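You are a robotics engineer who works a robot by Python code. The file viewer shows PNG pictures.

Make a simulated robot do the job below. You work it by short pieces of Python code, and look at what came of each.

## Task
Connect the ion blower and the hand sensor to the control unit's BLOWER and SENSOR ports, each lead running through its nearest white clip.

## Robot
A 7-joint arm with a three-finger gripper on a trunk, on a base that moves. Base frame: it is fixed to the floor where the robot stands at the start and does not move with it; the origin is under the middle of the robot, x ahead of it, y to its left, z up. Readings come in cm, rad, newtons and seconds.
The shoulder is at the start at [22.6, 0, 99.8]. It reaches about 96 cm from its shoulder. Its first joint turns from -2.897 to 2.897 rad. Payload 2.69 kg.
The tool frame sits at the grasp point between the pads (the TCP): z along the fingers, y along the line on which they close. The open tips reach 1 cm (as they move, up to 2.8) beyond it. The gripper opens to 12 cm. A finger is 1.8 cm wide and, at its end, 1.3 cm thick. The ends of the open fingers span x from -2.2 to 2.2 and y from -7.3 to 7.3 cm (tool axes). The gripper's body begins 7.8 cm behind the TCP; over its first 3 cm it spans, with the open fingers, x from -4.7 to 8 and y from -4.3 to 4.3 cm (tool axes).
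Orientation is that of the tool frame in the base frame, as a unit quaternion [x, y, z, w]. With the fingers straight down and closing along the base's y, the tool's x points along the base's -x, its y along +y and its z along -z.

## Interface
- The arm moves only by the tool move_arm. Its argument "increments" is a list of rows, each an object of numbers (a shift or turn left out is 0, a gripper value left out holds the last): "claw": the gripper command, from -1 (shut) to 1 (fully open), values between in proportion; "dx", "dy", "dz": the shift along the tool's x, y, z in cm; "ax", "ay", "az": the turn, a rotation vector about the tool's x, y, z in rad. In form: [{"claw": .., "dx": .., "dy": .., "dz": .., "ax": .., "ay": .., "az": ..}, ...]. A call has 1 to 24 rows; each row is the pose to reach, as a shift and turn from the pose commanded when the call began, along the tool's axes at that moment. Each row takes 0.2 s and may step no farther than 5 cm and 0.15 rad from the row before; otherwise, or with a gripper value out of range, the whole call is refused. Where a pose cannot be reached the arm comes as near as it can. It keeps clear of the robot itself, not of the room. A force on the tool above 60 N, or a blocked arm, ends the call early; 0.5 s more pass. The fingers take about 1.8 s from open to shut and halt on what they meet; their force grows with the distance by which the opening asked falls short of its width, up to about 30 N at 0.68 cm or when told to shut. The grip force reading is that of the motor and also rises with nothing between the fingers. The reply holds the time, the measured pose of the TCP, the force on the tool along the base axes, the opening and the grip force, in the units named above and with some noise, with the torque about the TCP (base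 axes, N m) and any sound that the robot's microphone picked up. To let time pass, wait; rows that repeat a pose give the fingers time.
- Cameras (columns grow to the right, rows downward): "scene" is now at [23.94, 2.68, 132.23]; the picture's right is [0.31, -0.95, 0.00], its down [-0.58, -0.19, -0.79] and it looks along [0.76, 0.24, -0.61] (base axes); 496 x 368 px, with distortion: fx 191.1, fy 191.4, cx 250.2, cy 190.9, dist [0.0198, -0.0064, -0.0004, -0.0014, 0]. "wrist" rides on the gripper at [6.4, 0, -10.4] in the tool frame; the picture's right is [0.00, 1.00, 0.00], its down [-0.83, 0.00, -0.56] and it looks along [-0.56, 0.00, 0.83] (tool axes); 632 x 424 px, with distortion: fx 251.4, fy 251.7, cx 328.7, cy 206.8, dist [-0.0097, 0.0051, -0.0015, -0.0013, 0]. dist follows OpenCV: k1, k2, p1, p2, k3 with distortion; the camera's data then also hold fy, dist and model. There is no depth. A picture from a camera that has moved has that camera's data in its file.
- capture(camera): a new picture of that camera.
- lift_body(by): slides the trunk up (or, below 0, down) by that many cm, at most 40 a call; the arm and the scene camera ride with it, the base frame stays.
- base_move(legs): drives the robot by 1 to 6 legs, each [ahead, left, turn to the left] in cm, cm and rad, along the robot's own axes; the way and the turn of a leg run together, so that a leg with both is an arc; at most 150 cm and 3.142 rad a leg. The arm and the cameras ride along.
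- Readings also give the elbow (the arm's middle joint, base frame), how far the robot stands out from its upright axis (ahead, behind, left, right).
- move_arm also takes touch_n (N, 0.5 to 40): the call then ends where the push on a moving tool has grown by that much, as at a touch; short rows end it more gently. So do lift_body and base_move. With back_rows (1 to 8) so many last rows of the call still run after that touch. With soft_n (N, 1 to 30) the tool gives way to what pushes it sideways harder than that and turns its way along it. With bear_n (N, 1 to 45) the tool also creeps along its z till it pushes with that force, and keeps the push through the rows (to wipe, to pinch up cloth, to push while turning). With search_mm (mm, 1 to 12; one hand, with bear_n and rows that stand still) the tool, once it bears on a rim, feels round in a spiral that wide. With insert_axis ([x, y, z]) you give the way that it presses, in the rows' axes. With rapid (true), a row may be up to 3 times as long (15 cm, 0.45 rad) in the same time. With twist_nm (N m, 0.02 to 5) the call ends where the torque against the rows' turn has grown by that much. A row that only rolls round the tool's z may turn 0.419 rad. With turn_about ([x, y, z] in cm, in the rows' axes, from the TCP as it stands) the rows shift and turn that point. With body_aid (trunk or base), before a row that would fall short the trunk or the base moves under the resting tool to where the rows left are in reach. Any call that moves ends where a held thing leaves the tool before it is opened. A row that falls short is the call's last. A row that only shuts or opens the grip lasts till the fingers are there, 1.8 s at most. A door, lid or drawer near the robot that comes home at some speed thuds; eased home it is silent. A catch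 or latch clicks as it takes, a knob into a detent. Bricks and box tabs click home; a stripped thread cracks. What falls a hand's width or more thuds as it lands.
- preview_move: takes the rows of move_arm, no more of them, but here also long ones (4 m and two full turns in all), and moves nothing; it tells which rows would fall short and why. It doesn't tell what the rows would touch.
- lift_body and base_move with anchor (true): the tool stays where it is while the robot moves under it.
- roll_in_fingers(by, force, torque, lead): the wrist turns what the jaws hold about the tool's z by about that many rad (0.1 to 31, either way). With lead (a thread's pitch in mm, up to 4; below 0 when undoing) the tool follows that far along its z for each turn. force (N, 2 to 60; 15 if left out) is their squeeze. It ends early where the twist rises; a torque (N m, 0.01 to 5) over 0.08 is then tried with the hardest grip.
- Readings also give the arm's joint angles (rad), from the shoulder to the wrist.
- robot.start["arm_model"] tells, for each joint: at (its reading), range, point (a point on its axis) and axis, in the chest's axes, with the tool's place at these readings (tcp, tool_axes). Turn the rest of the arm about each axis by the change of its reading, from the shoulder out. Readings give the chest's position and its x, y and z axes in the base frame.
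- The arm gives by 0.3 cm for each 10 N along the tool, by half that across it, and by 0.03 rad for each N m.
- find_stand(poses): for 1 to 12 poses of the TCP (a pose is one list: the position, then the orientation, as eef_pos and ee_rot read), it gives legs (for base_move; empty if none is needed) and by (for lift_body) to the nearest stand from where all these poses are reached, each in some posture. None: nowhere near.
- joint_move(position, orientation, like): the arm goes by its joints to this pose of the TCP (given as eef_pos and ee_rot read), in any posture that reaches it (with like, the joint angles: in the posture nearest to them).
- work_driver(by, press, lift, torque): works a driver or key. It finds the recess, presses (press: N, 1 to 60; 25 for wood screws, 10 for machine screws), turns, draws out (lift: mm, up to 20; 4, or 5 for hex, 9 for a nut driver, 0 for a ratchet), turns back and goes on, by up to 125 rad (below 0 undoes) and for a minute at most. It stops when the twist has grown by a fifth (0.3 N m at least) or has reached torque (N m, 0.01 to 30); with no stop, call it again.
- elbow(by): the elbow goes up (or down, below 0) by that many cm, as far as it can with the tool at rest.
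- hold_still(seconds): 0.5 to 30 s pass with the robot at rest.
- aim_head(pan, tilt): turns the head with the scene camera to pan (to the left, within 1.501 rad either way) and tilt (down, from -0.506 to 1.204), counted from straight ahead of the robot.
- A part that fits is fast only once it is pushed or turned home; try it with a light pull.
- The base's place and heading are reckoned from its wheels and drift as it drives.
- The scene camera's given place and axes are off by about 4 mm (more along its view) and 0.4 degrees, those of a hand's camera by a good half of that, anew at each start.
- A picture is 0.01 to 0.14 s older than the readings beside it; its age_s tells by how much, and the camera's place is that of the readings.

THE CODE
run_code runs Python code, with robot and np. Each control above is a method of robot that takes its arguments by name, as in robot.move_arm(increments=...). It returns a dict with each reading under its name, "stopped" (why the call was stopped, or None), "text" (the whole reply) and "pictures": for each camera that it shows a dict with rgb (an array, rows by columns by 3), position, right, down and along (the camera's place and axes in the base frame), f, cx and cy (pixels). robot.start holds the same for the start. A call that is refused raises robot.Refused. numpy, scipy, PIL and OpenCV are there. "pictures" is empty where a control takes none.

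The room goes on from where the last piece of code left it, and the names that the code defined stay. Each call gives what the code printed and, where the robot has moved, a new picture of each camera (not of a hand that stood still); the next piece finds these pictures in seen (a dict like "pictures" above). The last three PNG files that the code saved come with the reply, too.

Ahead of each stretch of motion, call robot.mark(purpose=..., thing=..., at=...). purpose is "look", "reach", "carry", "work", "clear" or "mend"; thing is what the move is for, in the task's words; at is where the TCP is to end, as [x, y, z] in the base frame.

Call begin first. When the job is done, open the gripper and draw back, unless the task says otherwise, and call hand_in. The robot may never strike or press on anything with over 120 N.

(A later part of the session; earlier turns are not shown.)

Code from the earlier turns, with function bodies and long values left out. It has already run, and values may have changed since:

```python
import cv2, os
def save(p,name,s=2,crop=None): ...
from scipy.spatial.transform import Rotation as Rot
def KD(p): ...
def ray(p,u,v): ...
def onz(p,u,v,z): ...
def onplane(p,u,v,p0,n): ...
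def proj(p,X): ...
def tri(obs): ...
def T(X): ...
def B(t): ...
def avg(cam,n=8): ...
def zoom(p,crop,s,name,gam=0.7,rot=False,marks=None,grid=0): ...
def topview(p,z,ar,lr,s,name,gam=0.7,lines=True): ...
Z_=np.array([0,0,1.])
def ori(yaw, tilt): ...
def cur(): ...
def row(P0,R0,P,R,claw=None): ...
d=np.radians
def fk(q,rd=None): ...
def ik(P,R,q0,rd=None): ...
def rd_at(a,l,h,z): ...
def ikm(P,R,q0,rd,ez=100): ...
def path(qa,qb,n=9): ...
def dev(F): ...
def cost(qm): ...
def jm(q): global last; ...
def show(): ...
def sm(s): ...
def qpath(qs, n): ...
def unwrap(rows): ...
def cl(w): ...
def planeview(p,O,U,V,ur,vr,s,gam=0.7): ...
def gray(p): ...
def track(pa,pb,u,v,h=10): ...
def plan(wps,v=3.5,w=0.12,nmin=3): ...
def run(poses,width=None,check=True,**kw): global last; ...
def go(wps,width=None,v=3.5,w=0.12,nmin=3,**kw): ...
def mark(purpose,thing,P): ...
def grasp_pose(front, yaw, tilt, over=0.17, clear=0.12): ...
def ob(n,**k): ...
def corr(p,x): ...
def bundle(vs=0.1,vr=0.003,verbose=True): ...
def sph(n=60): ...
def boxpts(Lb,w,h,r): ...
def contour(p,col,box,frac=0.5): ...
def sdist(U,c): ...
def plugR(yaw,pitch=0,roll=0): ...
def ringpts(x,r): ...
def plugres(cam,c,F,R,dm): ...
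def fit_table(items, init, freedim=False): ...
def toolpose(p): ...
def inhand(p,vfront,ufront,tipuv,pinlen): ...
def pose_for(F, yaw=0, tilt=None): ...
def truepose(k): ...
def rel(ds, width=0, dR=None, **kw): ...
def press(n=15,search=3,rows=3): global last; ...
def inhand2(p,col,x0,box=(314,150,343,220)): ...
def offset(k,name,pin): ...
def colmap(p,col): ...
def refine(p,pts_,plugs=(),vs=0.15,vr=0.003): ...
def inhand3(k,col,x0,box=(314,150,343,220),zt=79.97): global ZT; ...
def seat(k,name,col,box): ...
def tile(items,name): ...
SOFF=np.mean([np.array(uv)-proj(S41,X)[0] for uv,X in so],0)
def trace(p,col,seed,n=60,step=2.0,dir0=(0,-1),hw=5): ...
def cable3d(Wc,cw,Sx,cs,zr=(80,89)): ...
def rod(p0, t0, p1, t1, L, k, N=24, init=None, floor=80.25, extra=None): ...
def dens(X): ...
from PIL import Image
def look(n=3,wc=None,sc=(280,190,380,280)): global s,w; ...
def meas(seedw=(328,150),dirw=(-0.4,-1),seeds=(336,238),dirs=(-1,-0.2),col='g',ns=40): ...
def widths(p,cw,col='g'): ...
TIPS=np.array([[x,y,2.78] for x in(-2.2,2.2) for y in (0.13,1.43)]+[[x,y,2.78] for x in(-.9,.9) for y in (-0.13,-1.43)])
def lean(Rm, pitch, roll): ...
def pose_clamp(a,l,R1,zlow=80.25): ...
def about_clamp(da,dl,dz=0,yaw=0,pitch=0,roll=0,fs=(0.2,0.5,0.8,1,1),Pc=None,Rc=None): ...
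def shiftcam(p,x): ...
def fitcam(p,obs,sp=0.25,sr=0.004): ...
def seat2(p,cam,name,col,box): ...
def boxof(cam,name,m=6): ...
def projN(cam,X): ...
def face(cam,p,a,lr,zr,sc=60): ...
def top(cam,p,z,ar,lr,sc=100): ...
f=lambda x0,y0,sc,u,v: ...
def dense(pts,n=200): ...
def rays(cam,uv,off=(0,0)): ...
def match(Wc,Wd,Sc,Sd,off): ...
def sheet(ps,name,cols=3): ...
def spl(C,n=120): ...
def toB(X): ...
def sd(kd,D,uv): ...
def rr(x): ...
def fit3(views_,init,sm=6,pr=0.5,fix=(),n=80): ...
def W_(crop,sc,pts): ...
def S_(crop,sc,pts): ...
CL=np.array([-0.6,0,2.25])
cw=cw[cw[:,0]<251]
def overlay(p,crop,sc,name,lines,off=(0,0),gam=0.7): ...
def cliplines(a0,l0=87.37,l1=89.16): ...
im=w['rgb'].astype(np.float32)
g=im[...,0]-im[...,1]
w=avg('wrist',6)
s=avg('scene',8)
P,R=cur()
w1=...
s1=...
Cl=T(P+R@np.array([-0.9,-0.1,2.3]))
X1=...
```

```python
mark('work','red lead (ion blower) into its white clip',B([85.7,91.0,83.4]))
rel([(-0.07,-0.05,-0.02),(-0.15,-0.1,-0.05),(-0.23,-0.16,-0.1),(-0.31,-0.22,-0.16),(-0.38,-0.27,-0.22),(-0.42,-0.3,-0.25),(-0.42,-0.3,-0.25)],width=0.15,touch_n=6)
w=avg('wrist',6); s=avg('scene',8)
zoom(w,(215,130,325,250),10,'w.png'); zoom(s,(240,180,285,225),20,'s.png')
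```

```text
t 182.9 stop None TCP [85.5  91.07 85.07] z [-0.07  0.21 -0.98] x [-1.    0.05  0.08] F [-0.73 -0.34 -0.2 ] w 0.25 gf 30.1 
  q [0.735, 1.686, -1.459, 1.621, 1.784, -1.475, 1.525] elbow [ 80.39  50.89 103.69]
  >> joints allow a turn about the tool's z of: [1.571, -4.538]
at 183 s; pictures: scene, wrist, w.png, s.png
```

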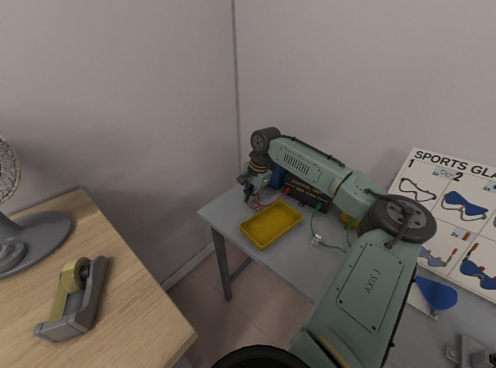

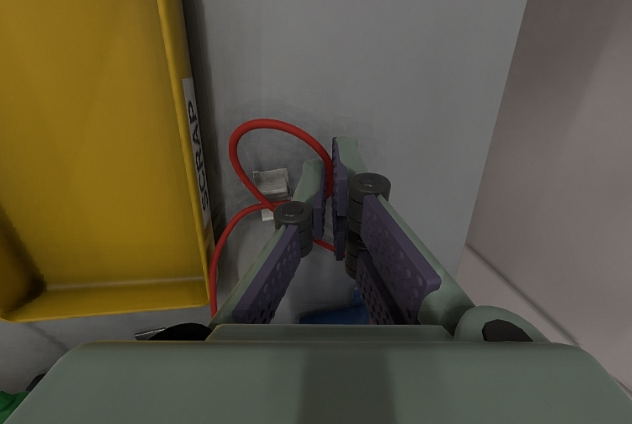

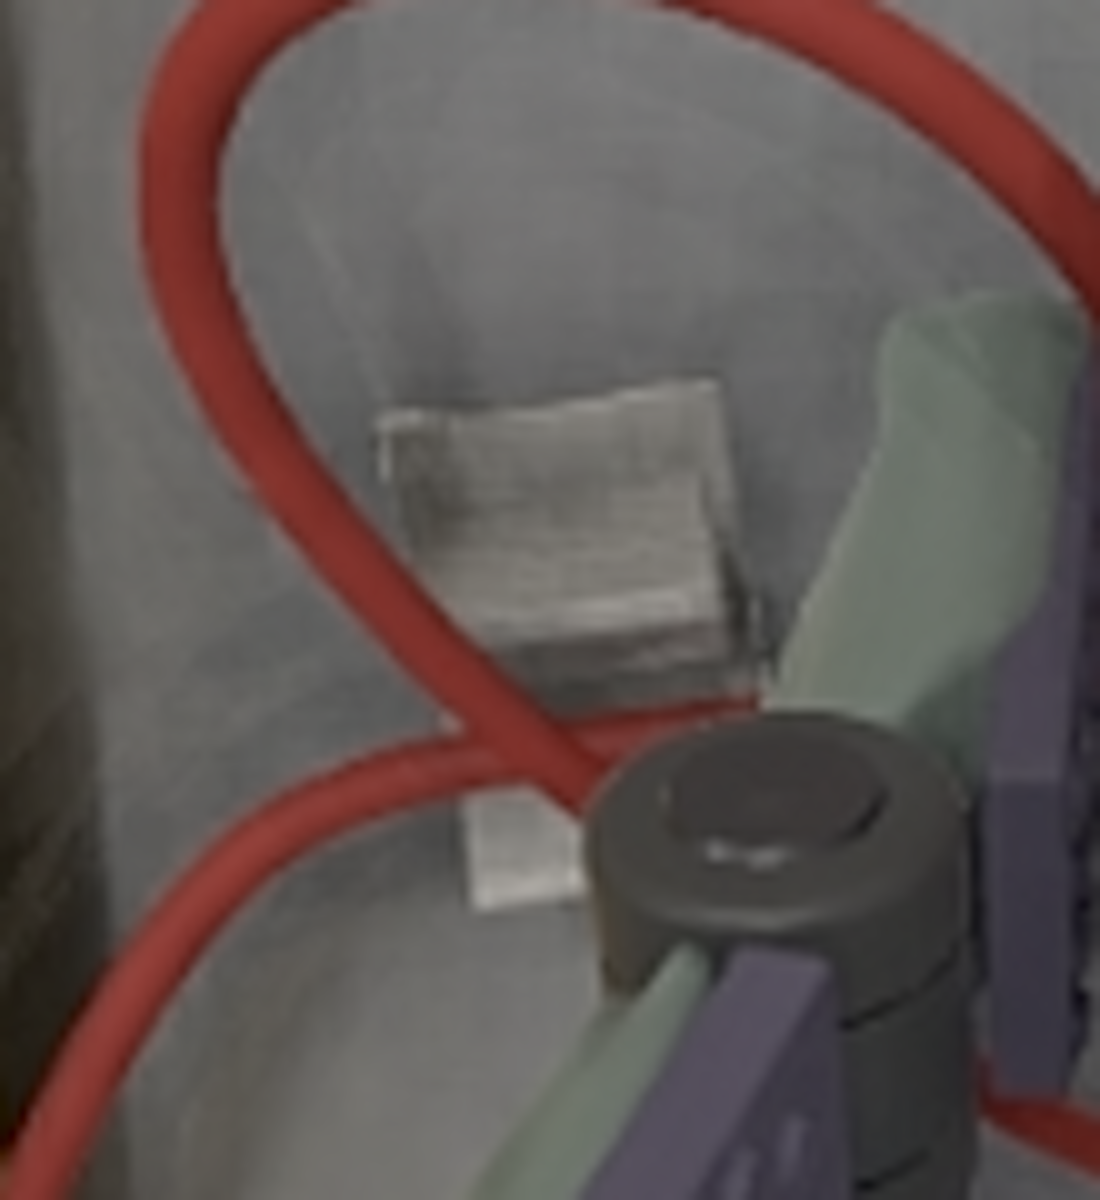

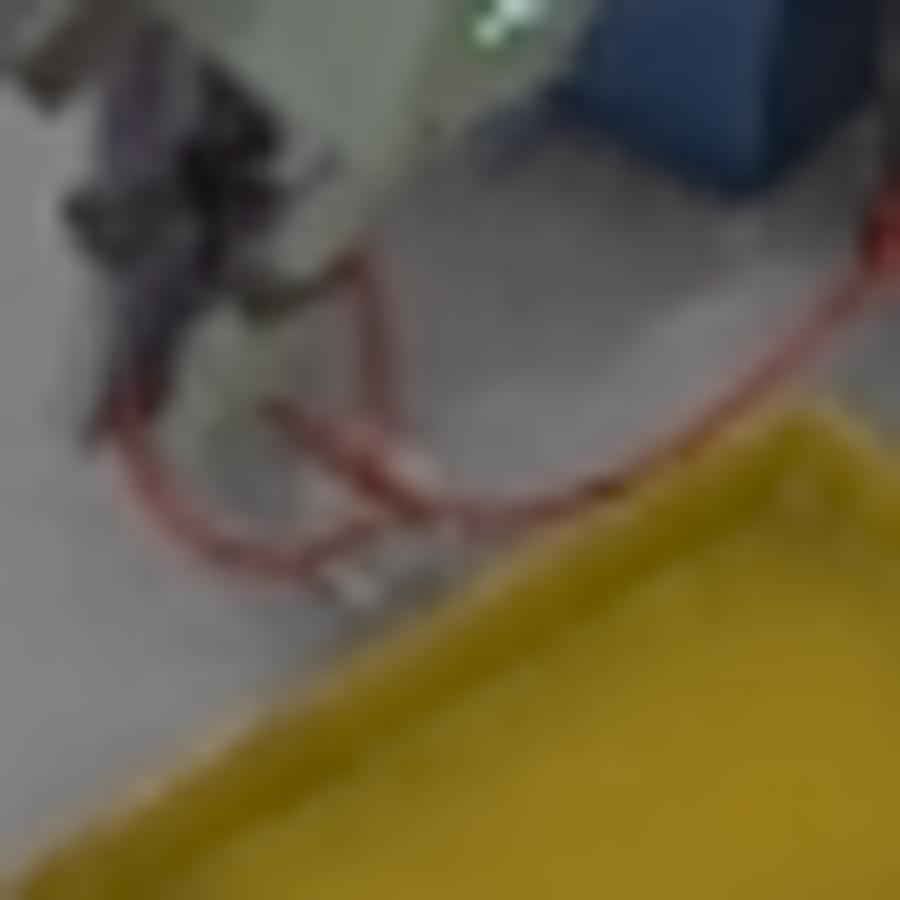

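```python
P,R=cur(); s=avg('scene',16)
cw=np.array(trace(w,'r',(214,315),n=70,step=2.0,dir0=(0,-1),hw=4)); cw=cw[:np.argmax(cw[:,0]>247)]
w1=dense(np.r_[cw[::4],[f(215,130,10,*p) for p in [(380,772),(450,757),(600,738),(700,725),(755,720)]]],300)
s1=S_((240,180),20,[(880,262),(820,325),(750,395),(680,452),(600,495),(520,518),(450,518),(400,497),(350,460),(310,432),(272,405)])
Cl=T(P+R@np.array([-0.9,-0.1,2.3]))
X1=fit3([(w,w1,1),(s,s1,2)],[(96.7,82.95,83.83),(94.7,83.1,83.3),(92.7,83.4,82.7),(90.7,84.1,82.1),(89.0,85.3,81.6),(87.7,86.8,81.4),(87.2,88.5,81.8),(86.9,90.2,82.4),Cl],fix=(0,8))
print(X1[::3])
print([np.round(T(onz(w,*f(215,130,10,*p),80.15))[:2],2) for p in [(378,415),(718,380)]],[np.round(T(onz(w,*f(215,130,10,*p),81.25))[:2],2) for p in [(530,678),(725,655)]],[np.round(T(onz(w,*f(215,130,10,*p),81.85))[:2],2) for p in [(490,630),(715,603),(475,903)]])
for p in [(450,757),(600,738),(700,725)]: print([tuple(np.round(T(onz(w,*f(215,130,10,*p),z))[:2],2).tolist()) for z in (81.2,81.5,81.8,82.1)])
```

```text
rms [0.16, 0.12]
[[  0.    96.69  82.96  83.85 181.94]
 [  0.89  95.81  82.95  83.77 179.97]
 [  1.69  95.02  82.96  83.64 177.54]
 [  2.43  94.3   83.01  83.48 175.13]
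 [  3.12  93.64  83.08  83.29 172.92]
 [  3.76  93.04  83.16  83.09 171.11]
 [  4.37  92.47  83.26  82.89 169.91]
 [  4.95  91.93  83.36  82.7  169.16]
 [  5.52  91.4   83.47  82.53 166.65]
 [  6.09  90.87  83.62  82.36 161.97]
 [  6.69  90.34  83.82  82.19 155.79]
 [  7.33  89.79  84.1   82.   149.88]
 [  8.    89.25  84.45  81.81 144.64]
 [  8.67  88.74  84.85  81.64 139.52]
 [  9.33  88.27  85.29  81.51 133.66]
 [  9.96  87.87  85.77  81.42 126.04]
 [ 10.57  87.55  86.29  81.4  116.27]
 [ 11.17  87.34  86.84  81.46 105.42]
 [ 11.77  87.22  87.42  81.58  98.43]
 [ 12.38  87.16  88.    81.74  95.94]
 [ 12.96  87.09  88.56  81.91  97.86]
 [ 13.51  87.01  89.07  82.07 101.29]
 [ 14.02  86.9   89.55  82.21 104.54]
 [ 14.51  86.77  90.    82.35 107.41]
 [ 14.98  86.62  90.44  82.47 109.7 ]
 [ 15.45  86.46  90.86  82.59 111.27]
 [ 15.91  86.3   91.28  82.7  112.04]]
[array([85.52, 87.07]), array([85.57, 89.19])] [array([86.94, 87.76]), array([86.98, 88.97])] [array([86.3 , 87.65]), array([86.33, 88.96]), array([88.13, 87.22])]
[(87.43, 87.18), (87.28, 87.22), (87.12, 87.26), (86.97, 87.3)]
[(87.45, 88.11), (87.3, 88.13), (87.14, 88.15), (86.99, 88.17)]
[(87.47, 88.74), (87.31, 88.75), (87.15, 88.76), (87.0, 88.76)]
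at 183 s; pictures: none, as the robot has not moved
```

```python
SPrev=s; WPrev=w
rel([(0.0,0,-0.1),(0.02,0,-0.22),(0.03,0,-0.35),(0.05,0,-0.48),(0.06,0,-0.6),(0.06,0,-0.6)],width=0.15,touch_n=6)
w=avg('wrist',6); s=avg('scene',16)
zoom(w,(215,130,325,250),10,'w.png'); zoom(s,(240,180,285,225),20,'s.png')
```

```text
t 184.4 stop None TCP [85.72 91.02 84.41] z [-0.07  0.21 -0.98] x [-1.    0.05  0.08] F [-0.79  0.17 -0.3 ] w 0.25 gf 30.0 
  q [0.738, 1.679, -1.475, 1.625, 1.777, -1.459, 1.524] elbow [ 80.2   51.2  103.71]
  >> joints allow a turn about the tool's z of: [1.745, -4.538]
at 184 s; pictures: scene, wrist, w.png, s.png
```

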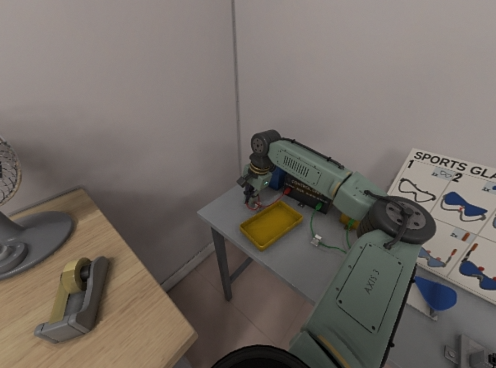

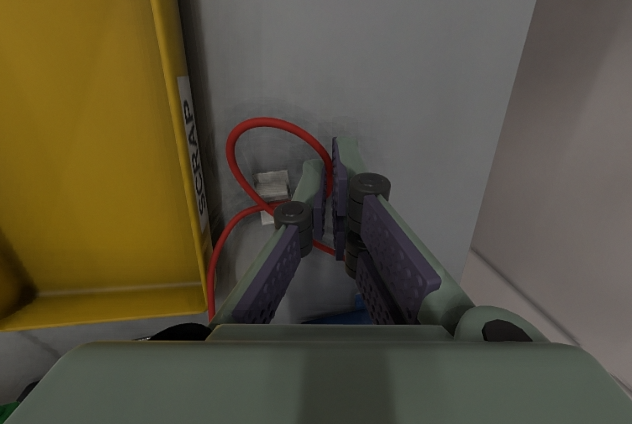

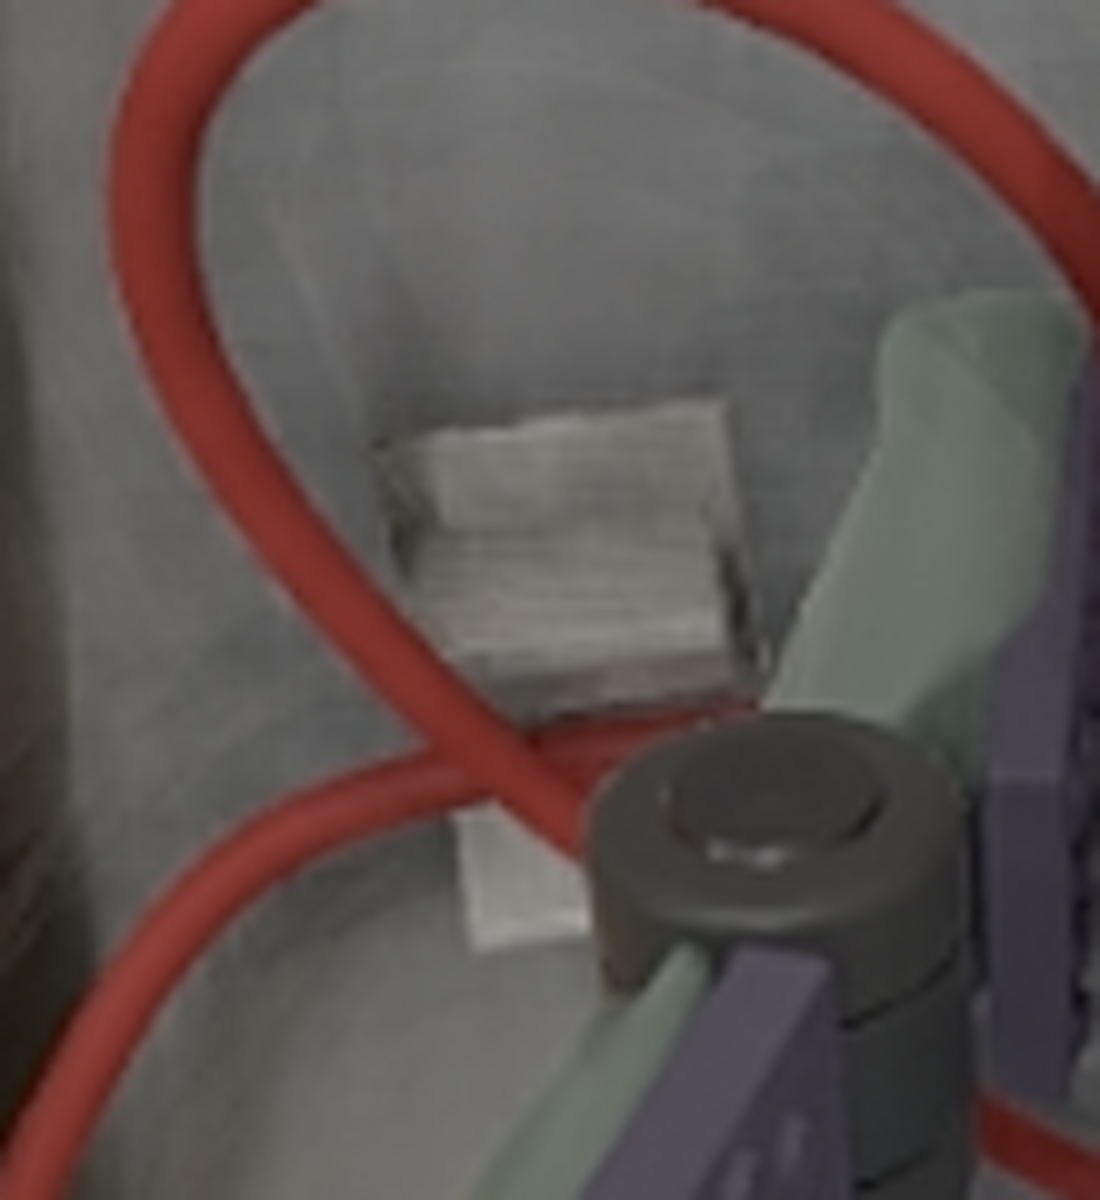

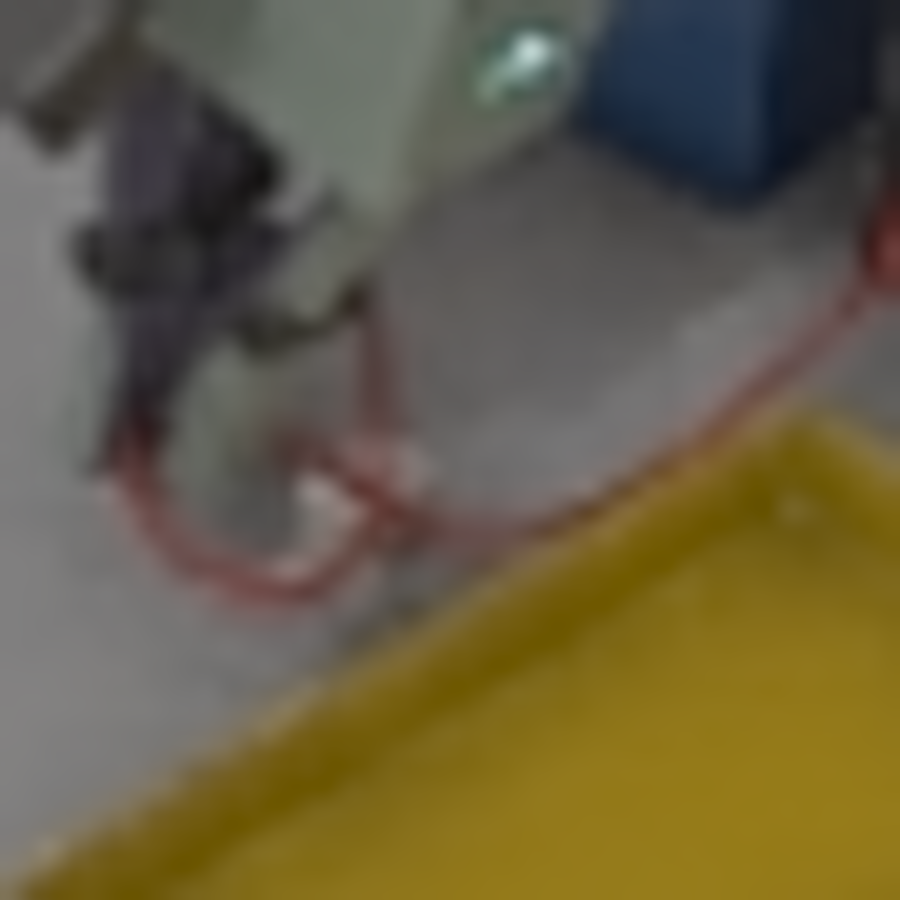

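```python
P,R=cur()
cw=np.array(trace(w,'r',(211,315),n=70,step=2.0,dir0=(0,-1),hw=4)); cw=cw[:np.argmax(cw[:,0]>247)]
w1=dense(np.r_[cw[::4],[f(215,130,10,*p) for p in [(380,788),(450,772),(580,750),(680,735),(755,725)]]],300)
s1=S_((240,180),20,[(880,275),(820,338),(750,402),(680,462),(600,510),(520,537),(450,535),(400,512),(350,482),(295,450)])
Cl=T(P+R@np.array([-0.9,-0.1,2.3]))
X1=fit3([(w,w1,1),(s,s1,2)],[(96.7,82.95,83.83),(94.7,83.1,83.3),(92.7,83.4,82.7),(90.7,84.1,82.1),(89.0,85.3,81.5),(87.7,86.8,81.2),(87.3,88.5,81.5),(87.0,90.2,81.9),Cl],fix=(0,8))
print(X1[36::3])
print([np.round(T(onz(w,*f(215,130,10,*p),80.15))[:2],2) for p in [(375,440),(725,400)]],[np.round(T(onz(w,*f(215,130,10,*p),81.25))[:2],2) for p in [(515,718),(735,688)]],[np.round(T(onz(w,*f(215,130,10,*p),81.85))[:2],2) for p in [(460,662),(722,630),(472,945)]])
for p in [(450,772),(580,750),(680,735)]: print([tuple(np.round(T(onz(w,*f(215,130,10,*p),z))[:2],2).tolist()) for z in (81.0,81.2,81.5,81.8)])
```

```text
rms [0.12, 0.06]
[[  7.92  89.41  84.52  81.49 144.91]
 [  8.58  88.91  84.9   81.29 140.01]
 [  9.2   88.47  85.32  81.14 134.43]
 [  9.8   88.08  85.76  81.04 127.07]
 [ 10.36  87.78  86.23  81.01 117.62]
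 [ 10.91  87.57  86.74  81.03 107.12]
 [ 11.47  87.45  87.27  81.11 100.12]
 [ 12.02  87.37  87.81  81.21  97.27]
 [ 12.56  87.3   88.34  81.33  98.38]
 [ 13.09  87.21  88.84  81.45 100.85]
 [ 13.59  87.11  89.32  81.57 103.32]
 [ 14.09  86.99  89.79  81.69 105.66]
 [ 14.59  86.85  90.25  81.8  107.74]
 [ 15.09  86.69  90.72  81.92 109.49]
 [ 15.62  86.52  91.2   82.03 110.84]]
[array([85.63, 87.21]), array([85.66, 89.32])] [array([87.07, 87.8 ]), array([87.08, 89.12])] [array([86.37, 87.63]), array([86.4, 89.1]), array([88.23, 87.35])]
[(87.5, 87.33), (87.39, 87.36), (87.24, 87.4), (87.08, 87.44)]
[(87.48, 88.13), (87.37, 88.14), (87.21, 88.16), (87.06, 88.18)]
[(87.47, 88.74), (87.37, 88.75), (87.21, 88.76), (87.05, 88.77)]
at 184 s; pictures: none, as the robot has not moved
```

```python
rel([(0.0,0,-0.12),(0.02,0,-0.26),(0.06,0.0,-0.4),(0.11,0.02,-0.54),(0.15,0.04,-0.68),(0.17,0.05,-0.75),(0.17,0.05,-0.75)],width=0.15,touch_n=6)
w=avg('wrist',6); s=avg('scene',16)
zoom(w,(215,135,325,255),10,'w.png'); zoom(s,(240,180,285,225),20,'s.png')
```

```text
t 186.2 stop None TCP [85.88 91.09 83.79] z [-0.07  0.21 -0.98] x [-1.    0.05  0.08] F [-0.89 -0.5  -0.5 ] w 0.25 gf 29.4 
  q [0.737, 1.669, -1.482, 1.621, 1.766, -1.454, 1.518] elbow [ 80.03  50.96 103.25]
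  >> joints allow a turn about the tool's z of: [1.745, -4.538]
at 186 s; pictures: scene, wrist, w.png, s.png
```

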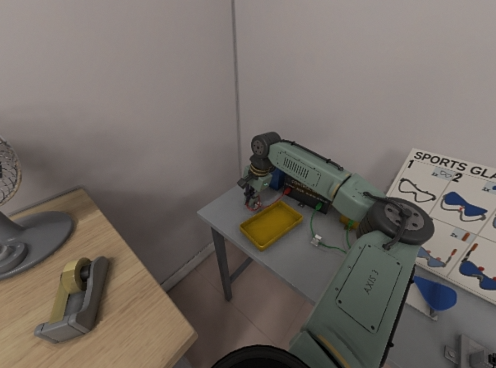

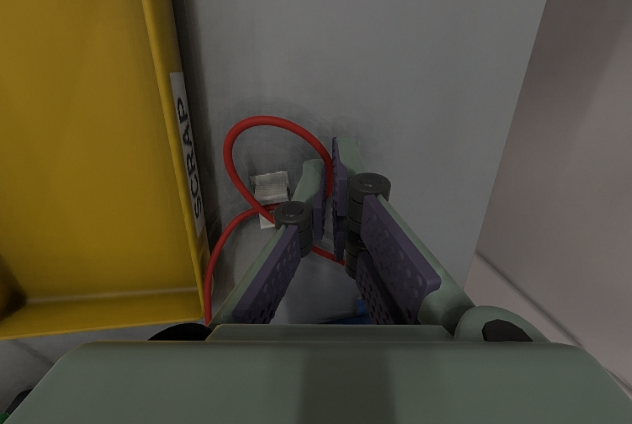

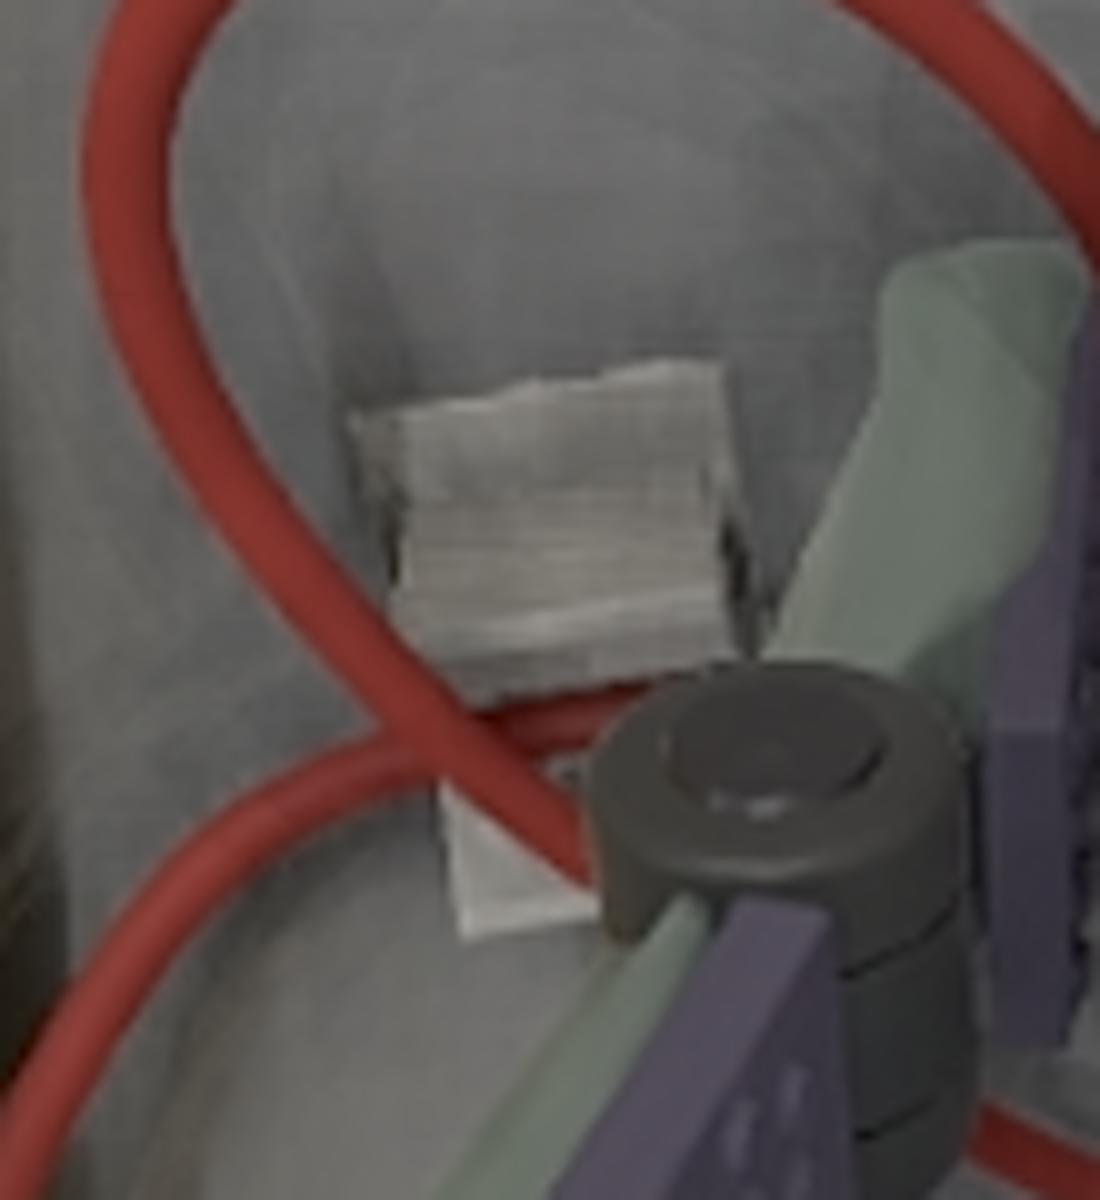

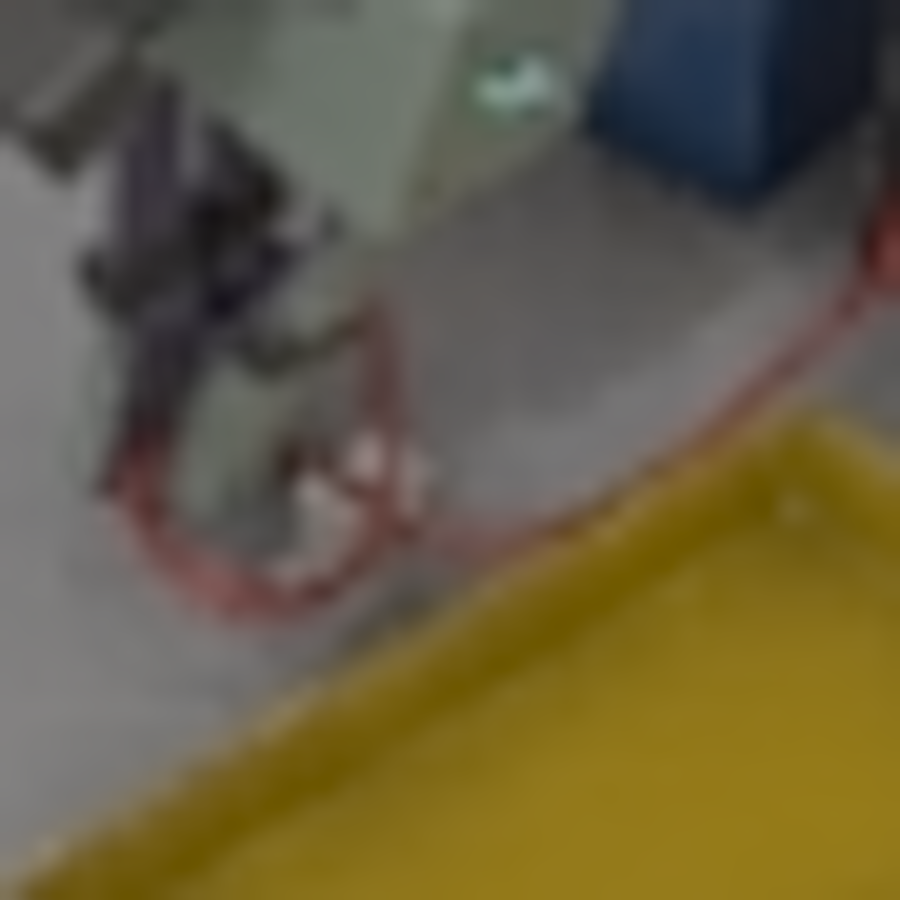

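```python
P,R=cur(); z0=(P+TIPS@R.T)[:,2].min(); print(z0); dz=80.22-z0
rel([(0.0,0.02,dz*0.25),(0.0,0.04,dz*0.5),(0.0,0.06,dz*0.75),(0.0,0.08,dz),(0.0,0.08,dz)],width=0.15,touch_n=5)
w=avg('wrist',6); s=avg('scene',16)
zoom(w,(215,135,325,255),10,'w.png'); zoom(s,(240,180,285,225),20,'s.png')
```

```text
80.71126347589919
t 187.4 stop None TCP [85.97 91.13 83.19] z [-0.07  0.21 -0.98] x [-1.    0.05  0.08] F [-0.19 -0.38  0.  ] w 0.25 gf 29.9 
  q [0.735, 1.66, -1.489, 1.621, 1.758, -1.447, 1.518] elbow [ 80.49  50.81 102.77]
  >> joints allow a turn about the tool's z of: [1.745, -4.538]
at 187 s; pictures: scene, wrist, w.png, s.png
```

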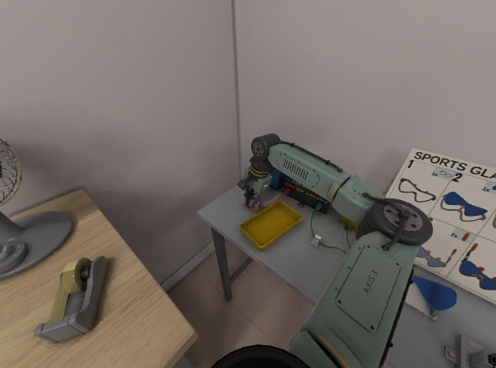

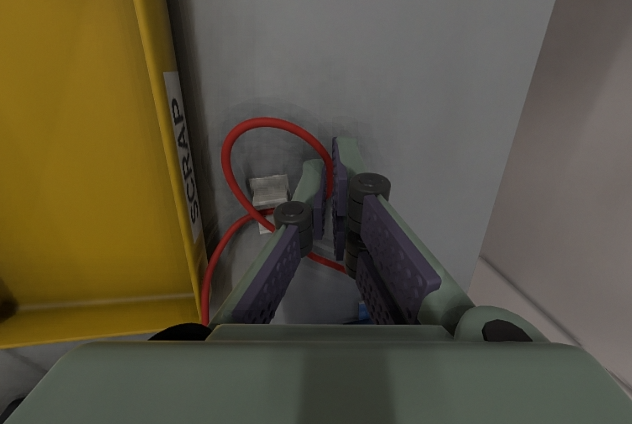

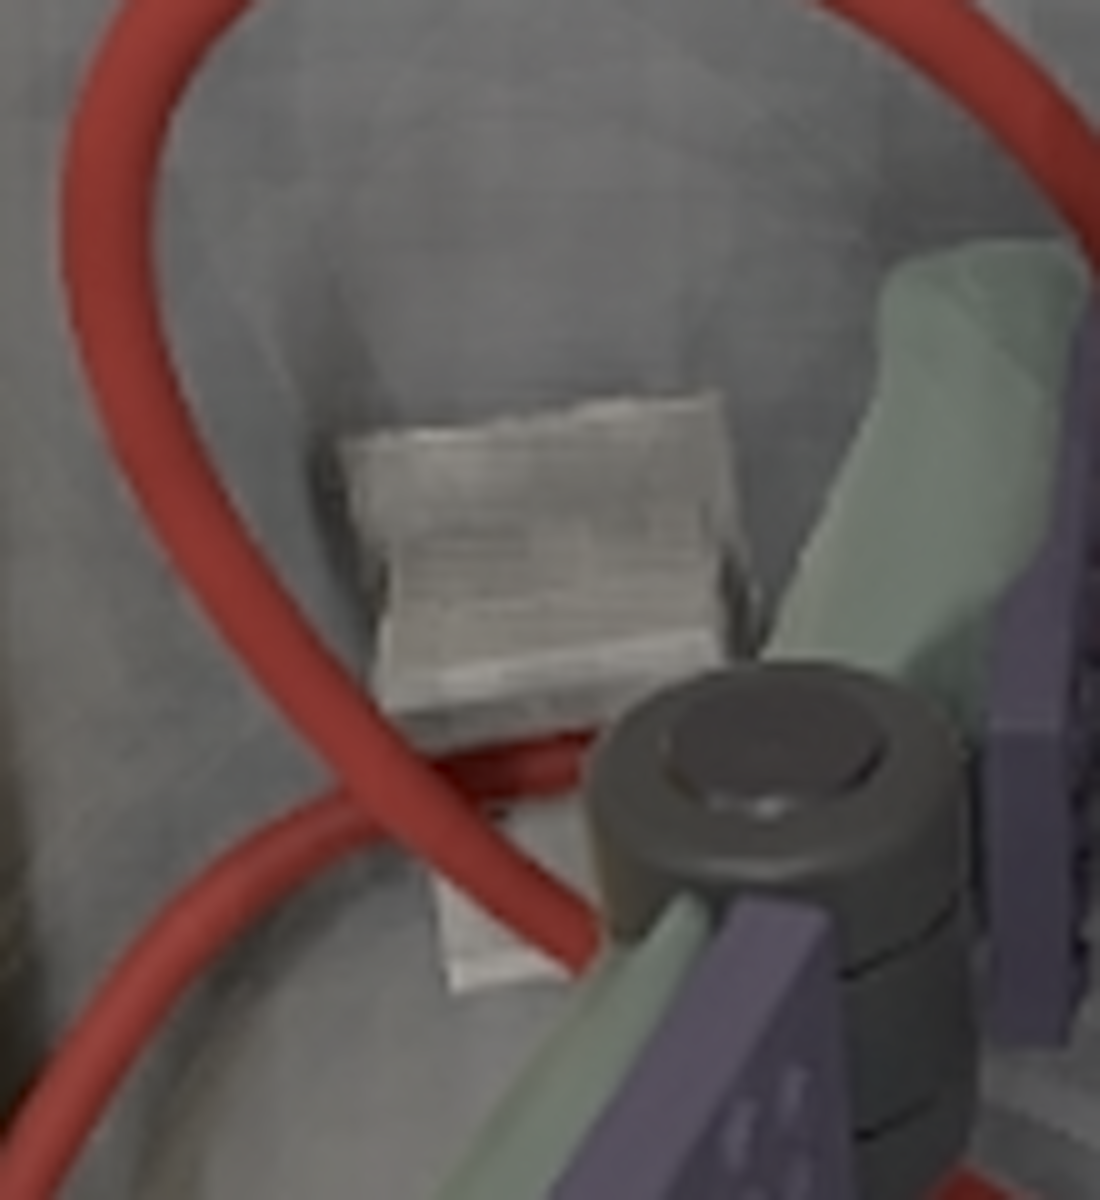

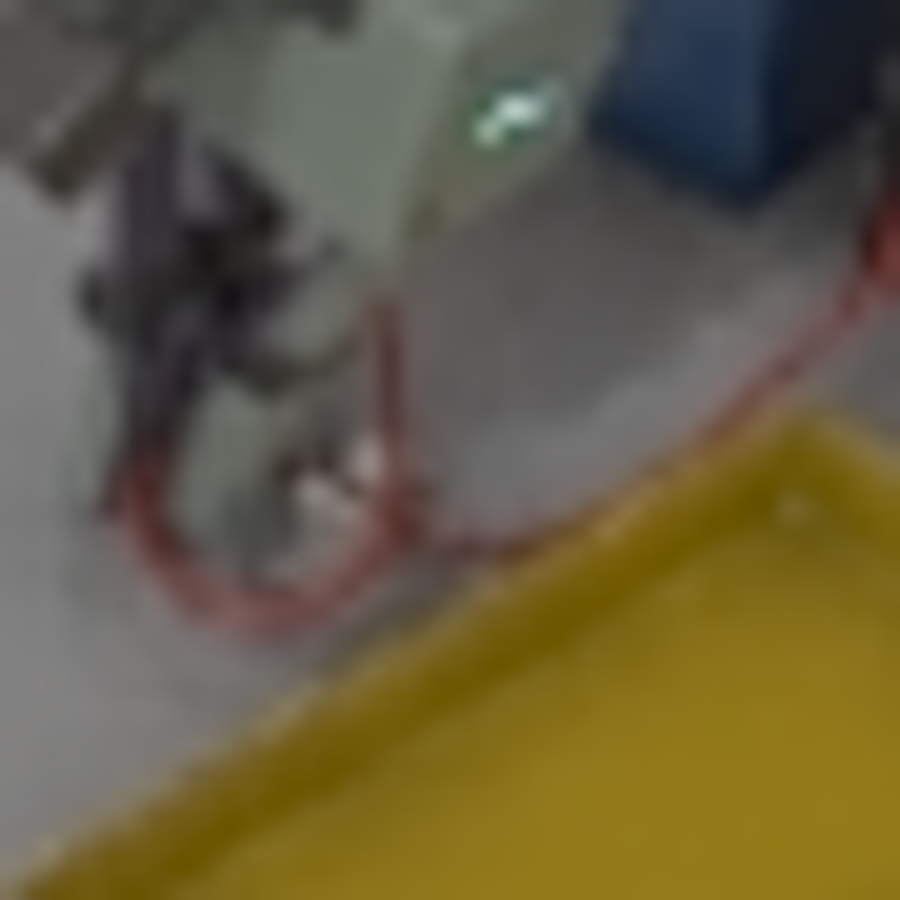

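```python
P,R=cur()
cw=np.array(trace(w,'r',(205,315),n=70,step=2.0,dir0=(0,-1),hw=4)); cw=cw[:np.argmax(cw[:,0]>243)]
w1=dense(np.r_[cw[::4],[f(215,135,10,*p) for p in [(335,826),(400,800),(480,778),(580,760)]]],300)
s1=S_((240,180),20,[(880,278),(820,340),(750,405),(680,468),(600,522),(520,550),(450,548),(410,535)])
Cl=T(P+R@np.array([-0.9,-0.1,2.3]))
X1=fit3([(w,w1,1),(s,s1,2)],[(96.7,82.95,83.83),(94.7,83.1,83.3),(92.7,83.4,82.6),(90.7,84.1,81.8),(89.0,85.3,81.1),(87.9,86.8,80.7),(87.5,88.5,80.7),(87.2,90.2,80.8),Cl],fix=(0,8))
print(X1[24::3])
print([np.round(T(onz(w,*f(215,135,10,*p),80.15))[:2],2) for p in [(340,440),(718,395)]],[np.round(T(onz(w,*f(215,135,10,*p),81.25))[:2],2) for p in [(430,758),(590,728),(510,803)]],[np.round(T(onz(w,*f(215,135,10,*p),81.85))[:2],2) for p in [(378,700),(715,640),(452,990)]])
for p in [(400,800),(480,778),(580,760)]: print([tuple(np.round(T(onz(w,*f(215,135,10,*p),z))[:2],2).tolist()) for z in (80.4,80.7,81.0,81.2)])
overlay(s,(246,192,272,216),40,'s.png',cliplines(87.43),off=SOFF)
```

```text
rms [0.09, 0.08]
[[  5.19  91.85  83.6   82.13 165.9 ]
 [  5.83  91.3   83.77  81.85 160.67]
 [  6.49  90.76  84.    81.54 153.5 ]
 [  7.17  90.24  84.29  81.23 146.74]
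 [  7.84  89.76  84.65  80.92 141.49]
 [  8.49  89.31  85.03  80.65 137.35]
 [  9.1   88.9   85.44  80.45 133.04]
 [  9.67  88.54  85.86  80.32 126.65]
 [ 10.21  88.25  86.31  80.25 118.17]
 [ 10.76  88.04  86.81  80.25 109.04]
 [ 11.32  87.88  87.35  80.3  103.37]
 [ 11.89  87.77  87.9   80.38 101.41]
 [ 12.46  87.65  88.45  80.46 102.77]
 [ 13.01  87.52  88.98  80.54 104.97]
 [ 13.54  87.38  89.49  80.61 106.81]
 [ 14.05  87.22  89.97  80.68 108.23]
 [ 14.55  87.06  90.44  80.73 109.2 ]
 [ 15.03  86.9   90.89  80.79 109.67]
 [ 15.5   86.75  91.33  80.84 109.59]]
[array([85.65, 87.34]), array([85.68, 89.44])] [array([87.14, 87.58]), array([87.1 , 88.46]), array([87.5 , 87.95])] [array([86.43, 87.48]), array([86.37, 89.22]), array([88.27, 87.5 ])]
[(87.85, 87.24), (87.68, 87.28), (87.51, 87.33), (87.4, 87.36)]
[(87.78, 87.71), (87.61, 87.75), (87.45, 87.79), (87.34, 87.81)]
[(87.76, 88.31), (87.6, 88.33), (87.43, 88.35), (87.32, 88.37)]
at 187 s; pictures: s.png
```

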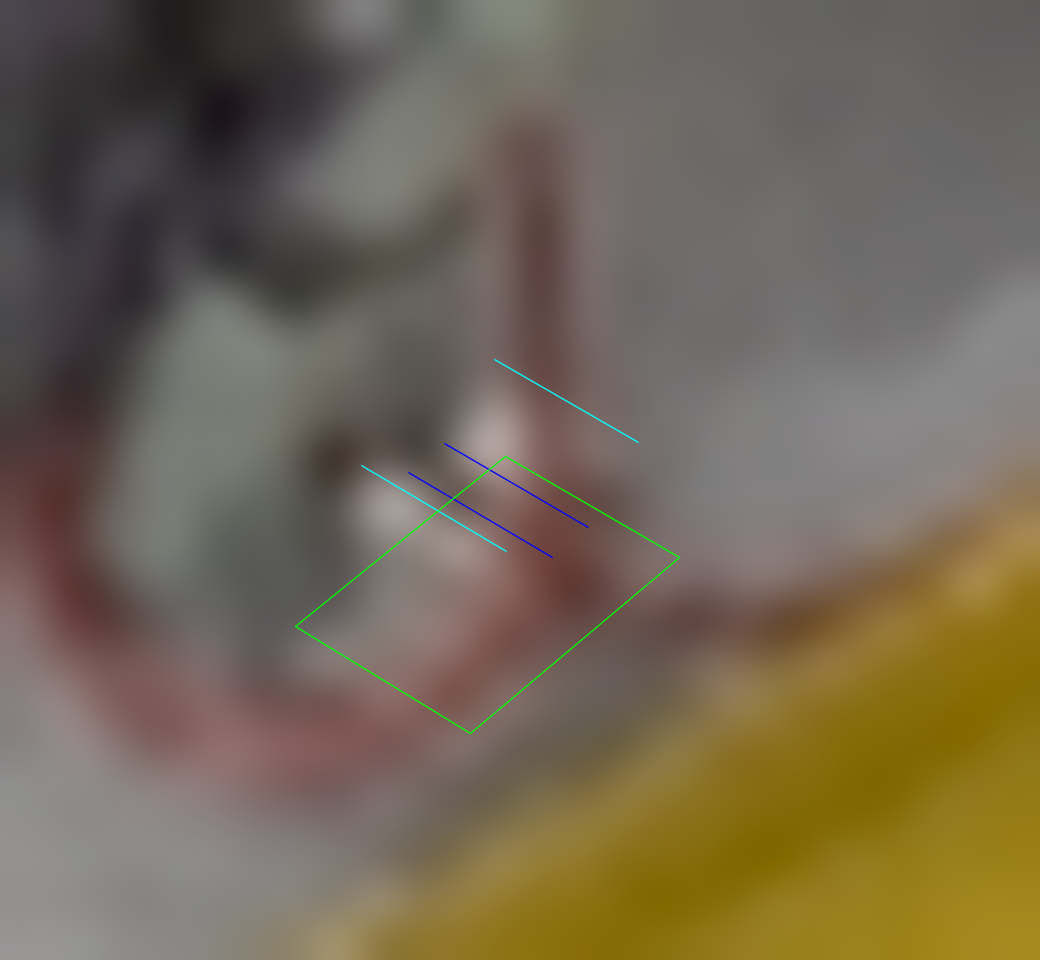

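```python
P,R=cur(); C0=T(P+R@CL); z0=(P+TIPS@R.T)[:,2].min(); print(C0,z0)
poses=[]
for g in (0.08,0.24,0.44,0.64,0.82,0.95,1,1):
    Rf=Rot.from_rotvec([0,0,d(20)*g]).as_matrix()@lean(R,2*g**2,-5*g**2); poses.append((pose_clamp(C0[0]-0.9*g,C0[1]+0.15*g,Rf,z0+(80.25-z0)*g),Rf))
print(T(poses[-1][0]))
run(poses,0.15,touch_n=4)
w=avg('wrist',6); s=avg('scene',16)
zoom(w,(195,100,345,260),8,'w.png'); zoom(s,(240,180,285,225),20,'s.png')
```

```text
[86.4  91.57 80.95] 80.11123863770452
[85.11 91.32 83.22]
t 189.2 stop None TCP [85.11 91.34 83.24] z [-0.08  0.1  -0.99] x [-0.96 -0.29  0.05] F [-0.45 -0.88  0.1 ] w 0.25 gf 30.2 
  q [0.665, 1.681, -1.497, 1.566, 1.773, -1.552, 1.189] elbow [ 80.34  53.71 103.66]
  >> joints allow a turn about the tool's z of: [1.92, -4.189]
at 189 s; pictures: scene, wrist, w.png, s.png
```

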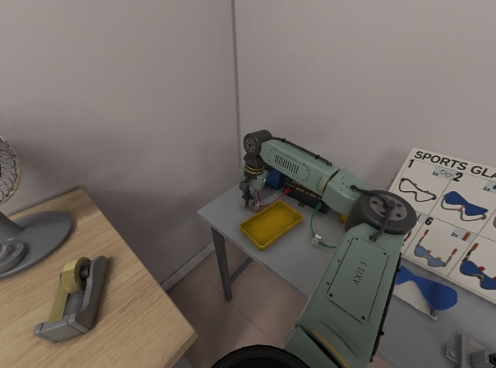

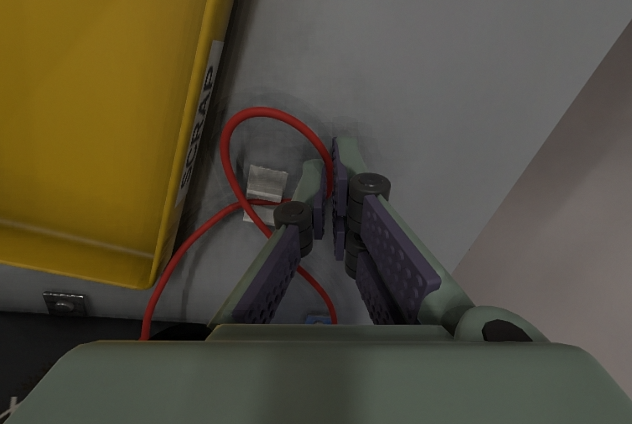

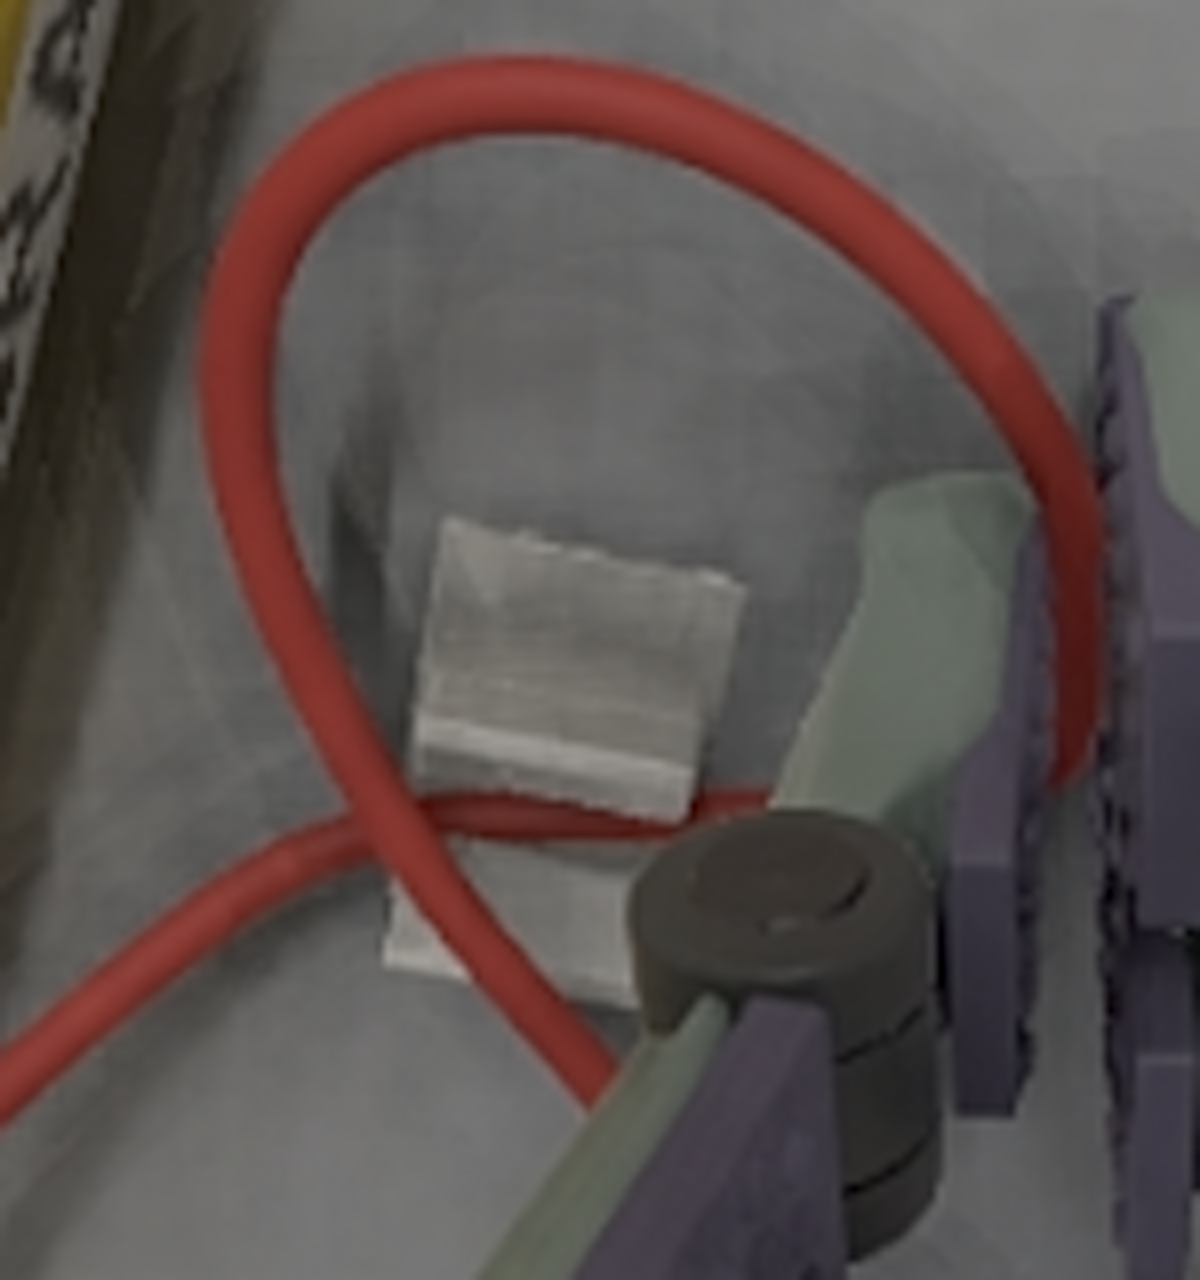

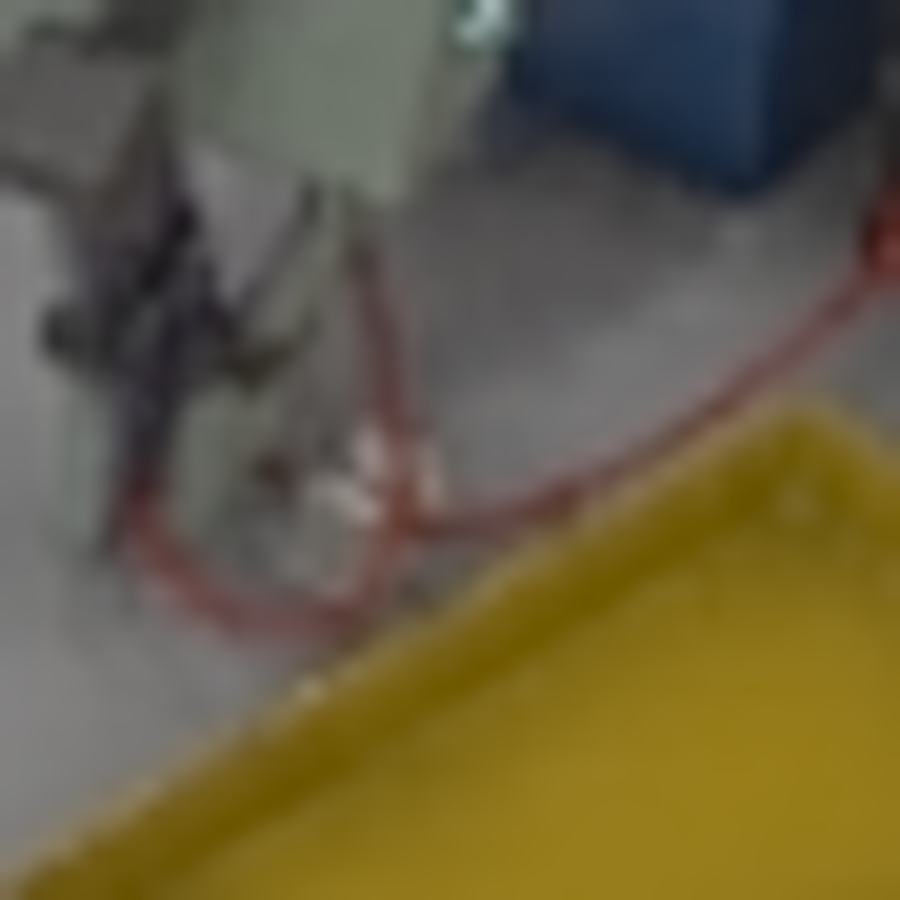

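```python
P,R=cur(); y=R[:,1].copy(); y[2]=0
mark('clear','red lead (ion blower)',B([84.5,89.0,93.0]))
run([(P+0.05*Z_,R),(P+0.12*y+0.1*Z_,R),(P+0.25*y+0.15*Z_,R),(P+0.28*y+0.18*Z_,R),(P+0.28*y+0.18*Z_,R)],1.6,touch_n=5)
w=avg('wrist',6); s=avg('scene',8)
zoom(w,(195,80,385,260),6,'w.png'); zoom(s,(240,180,285,225),20,'s.png')
```

```text
t 190.8 stop None TCP [84.99 91.58 83.36] z [-0.08  0.1  -0.99] x [-0.96 -0.29  0.05] F [ 0.53 -0.35  0.1 ] w 1.57 gf 0.1 
  q [0.656, 1.682, -1.496, 1.559, 1.773, -1.555, 1.192] elbow [ 80.24  53.83 103.67]
  >> joints allow a turn about the tool's z of: [1.92, -4.189]
at 191 s; pictures: scene, wrist, w.png, s.png
```

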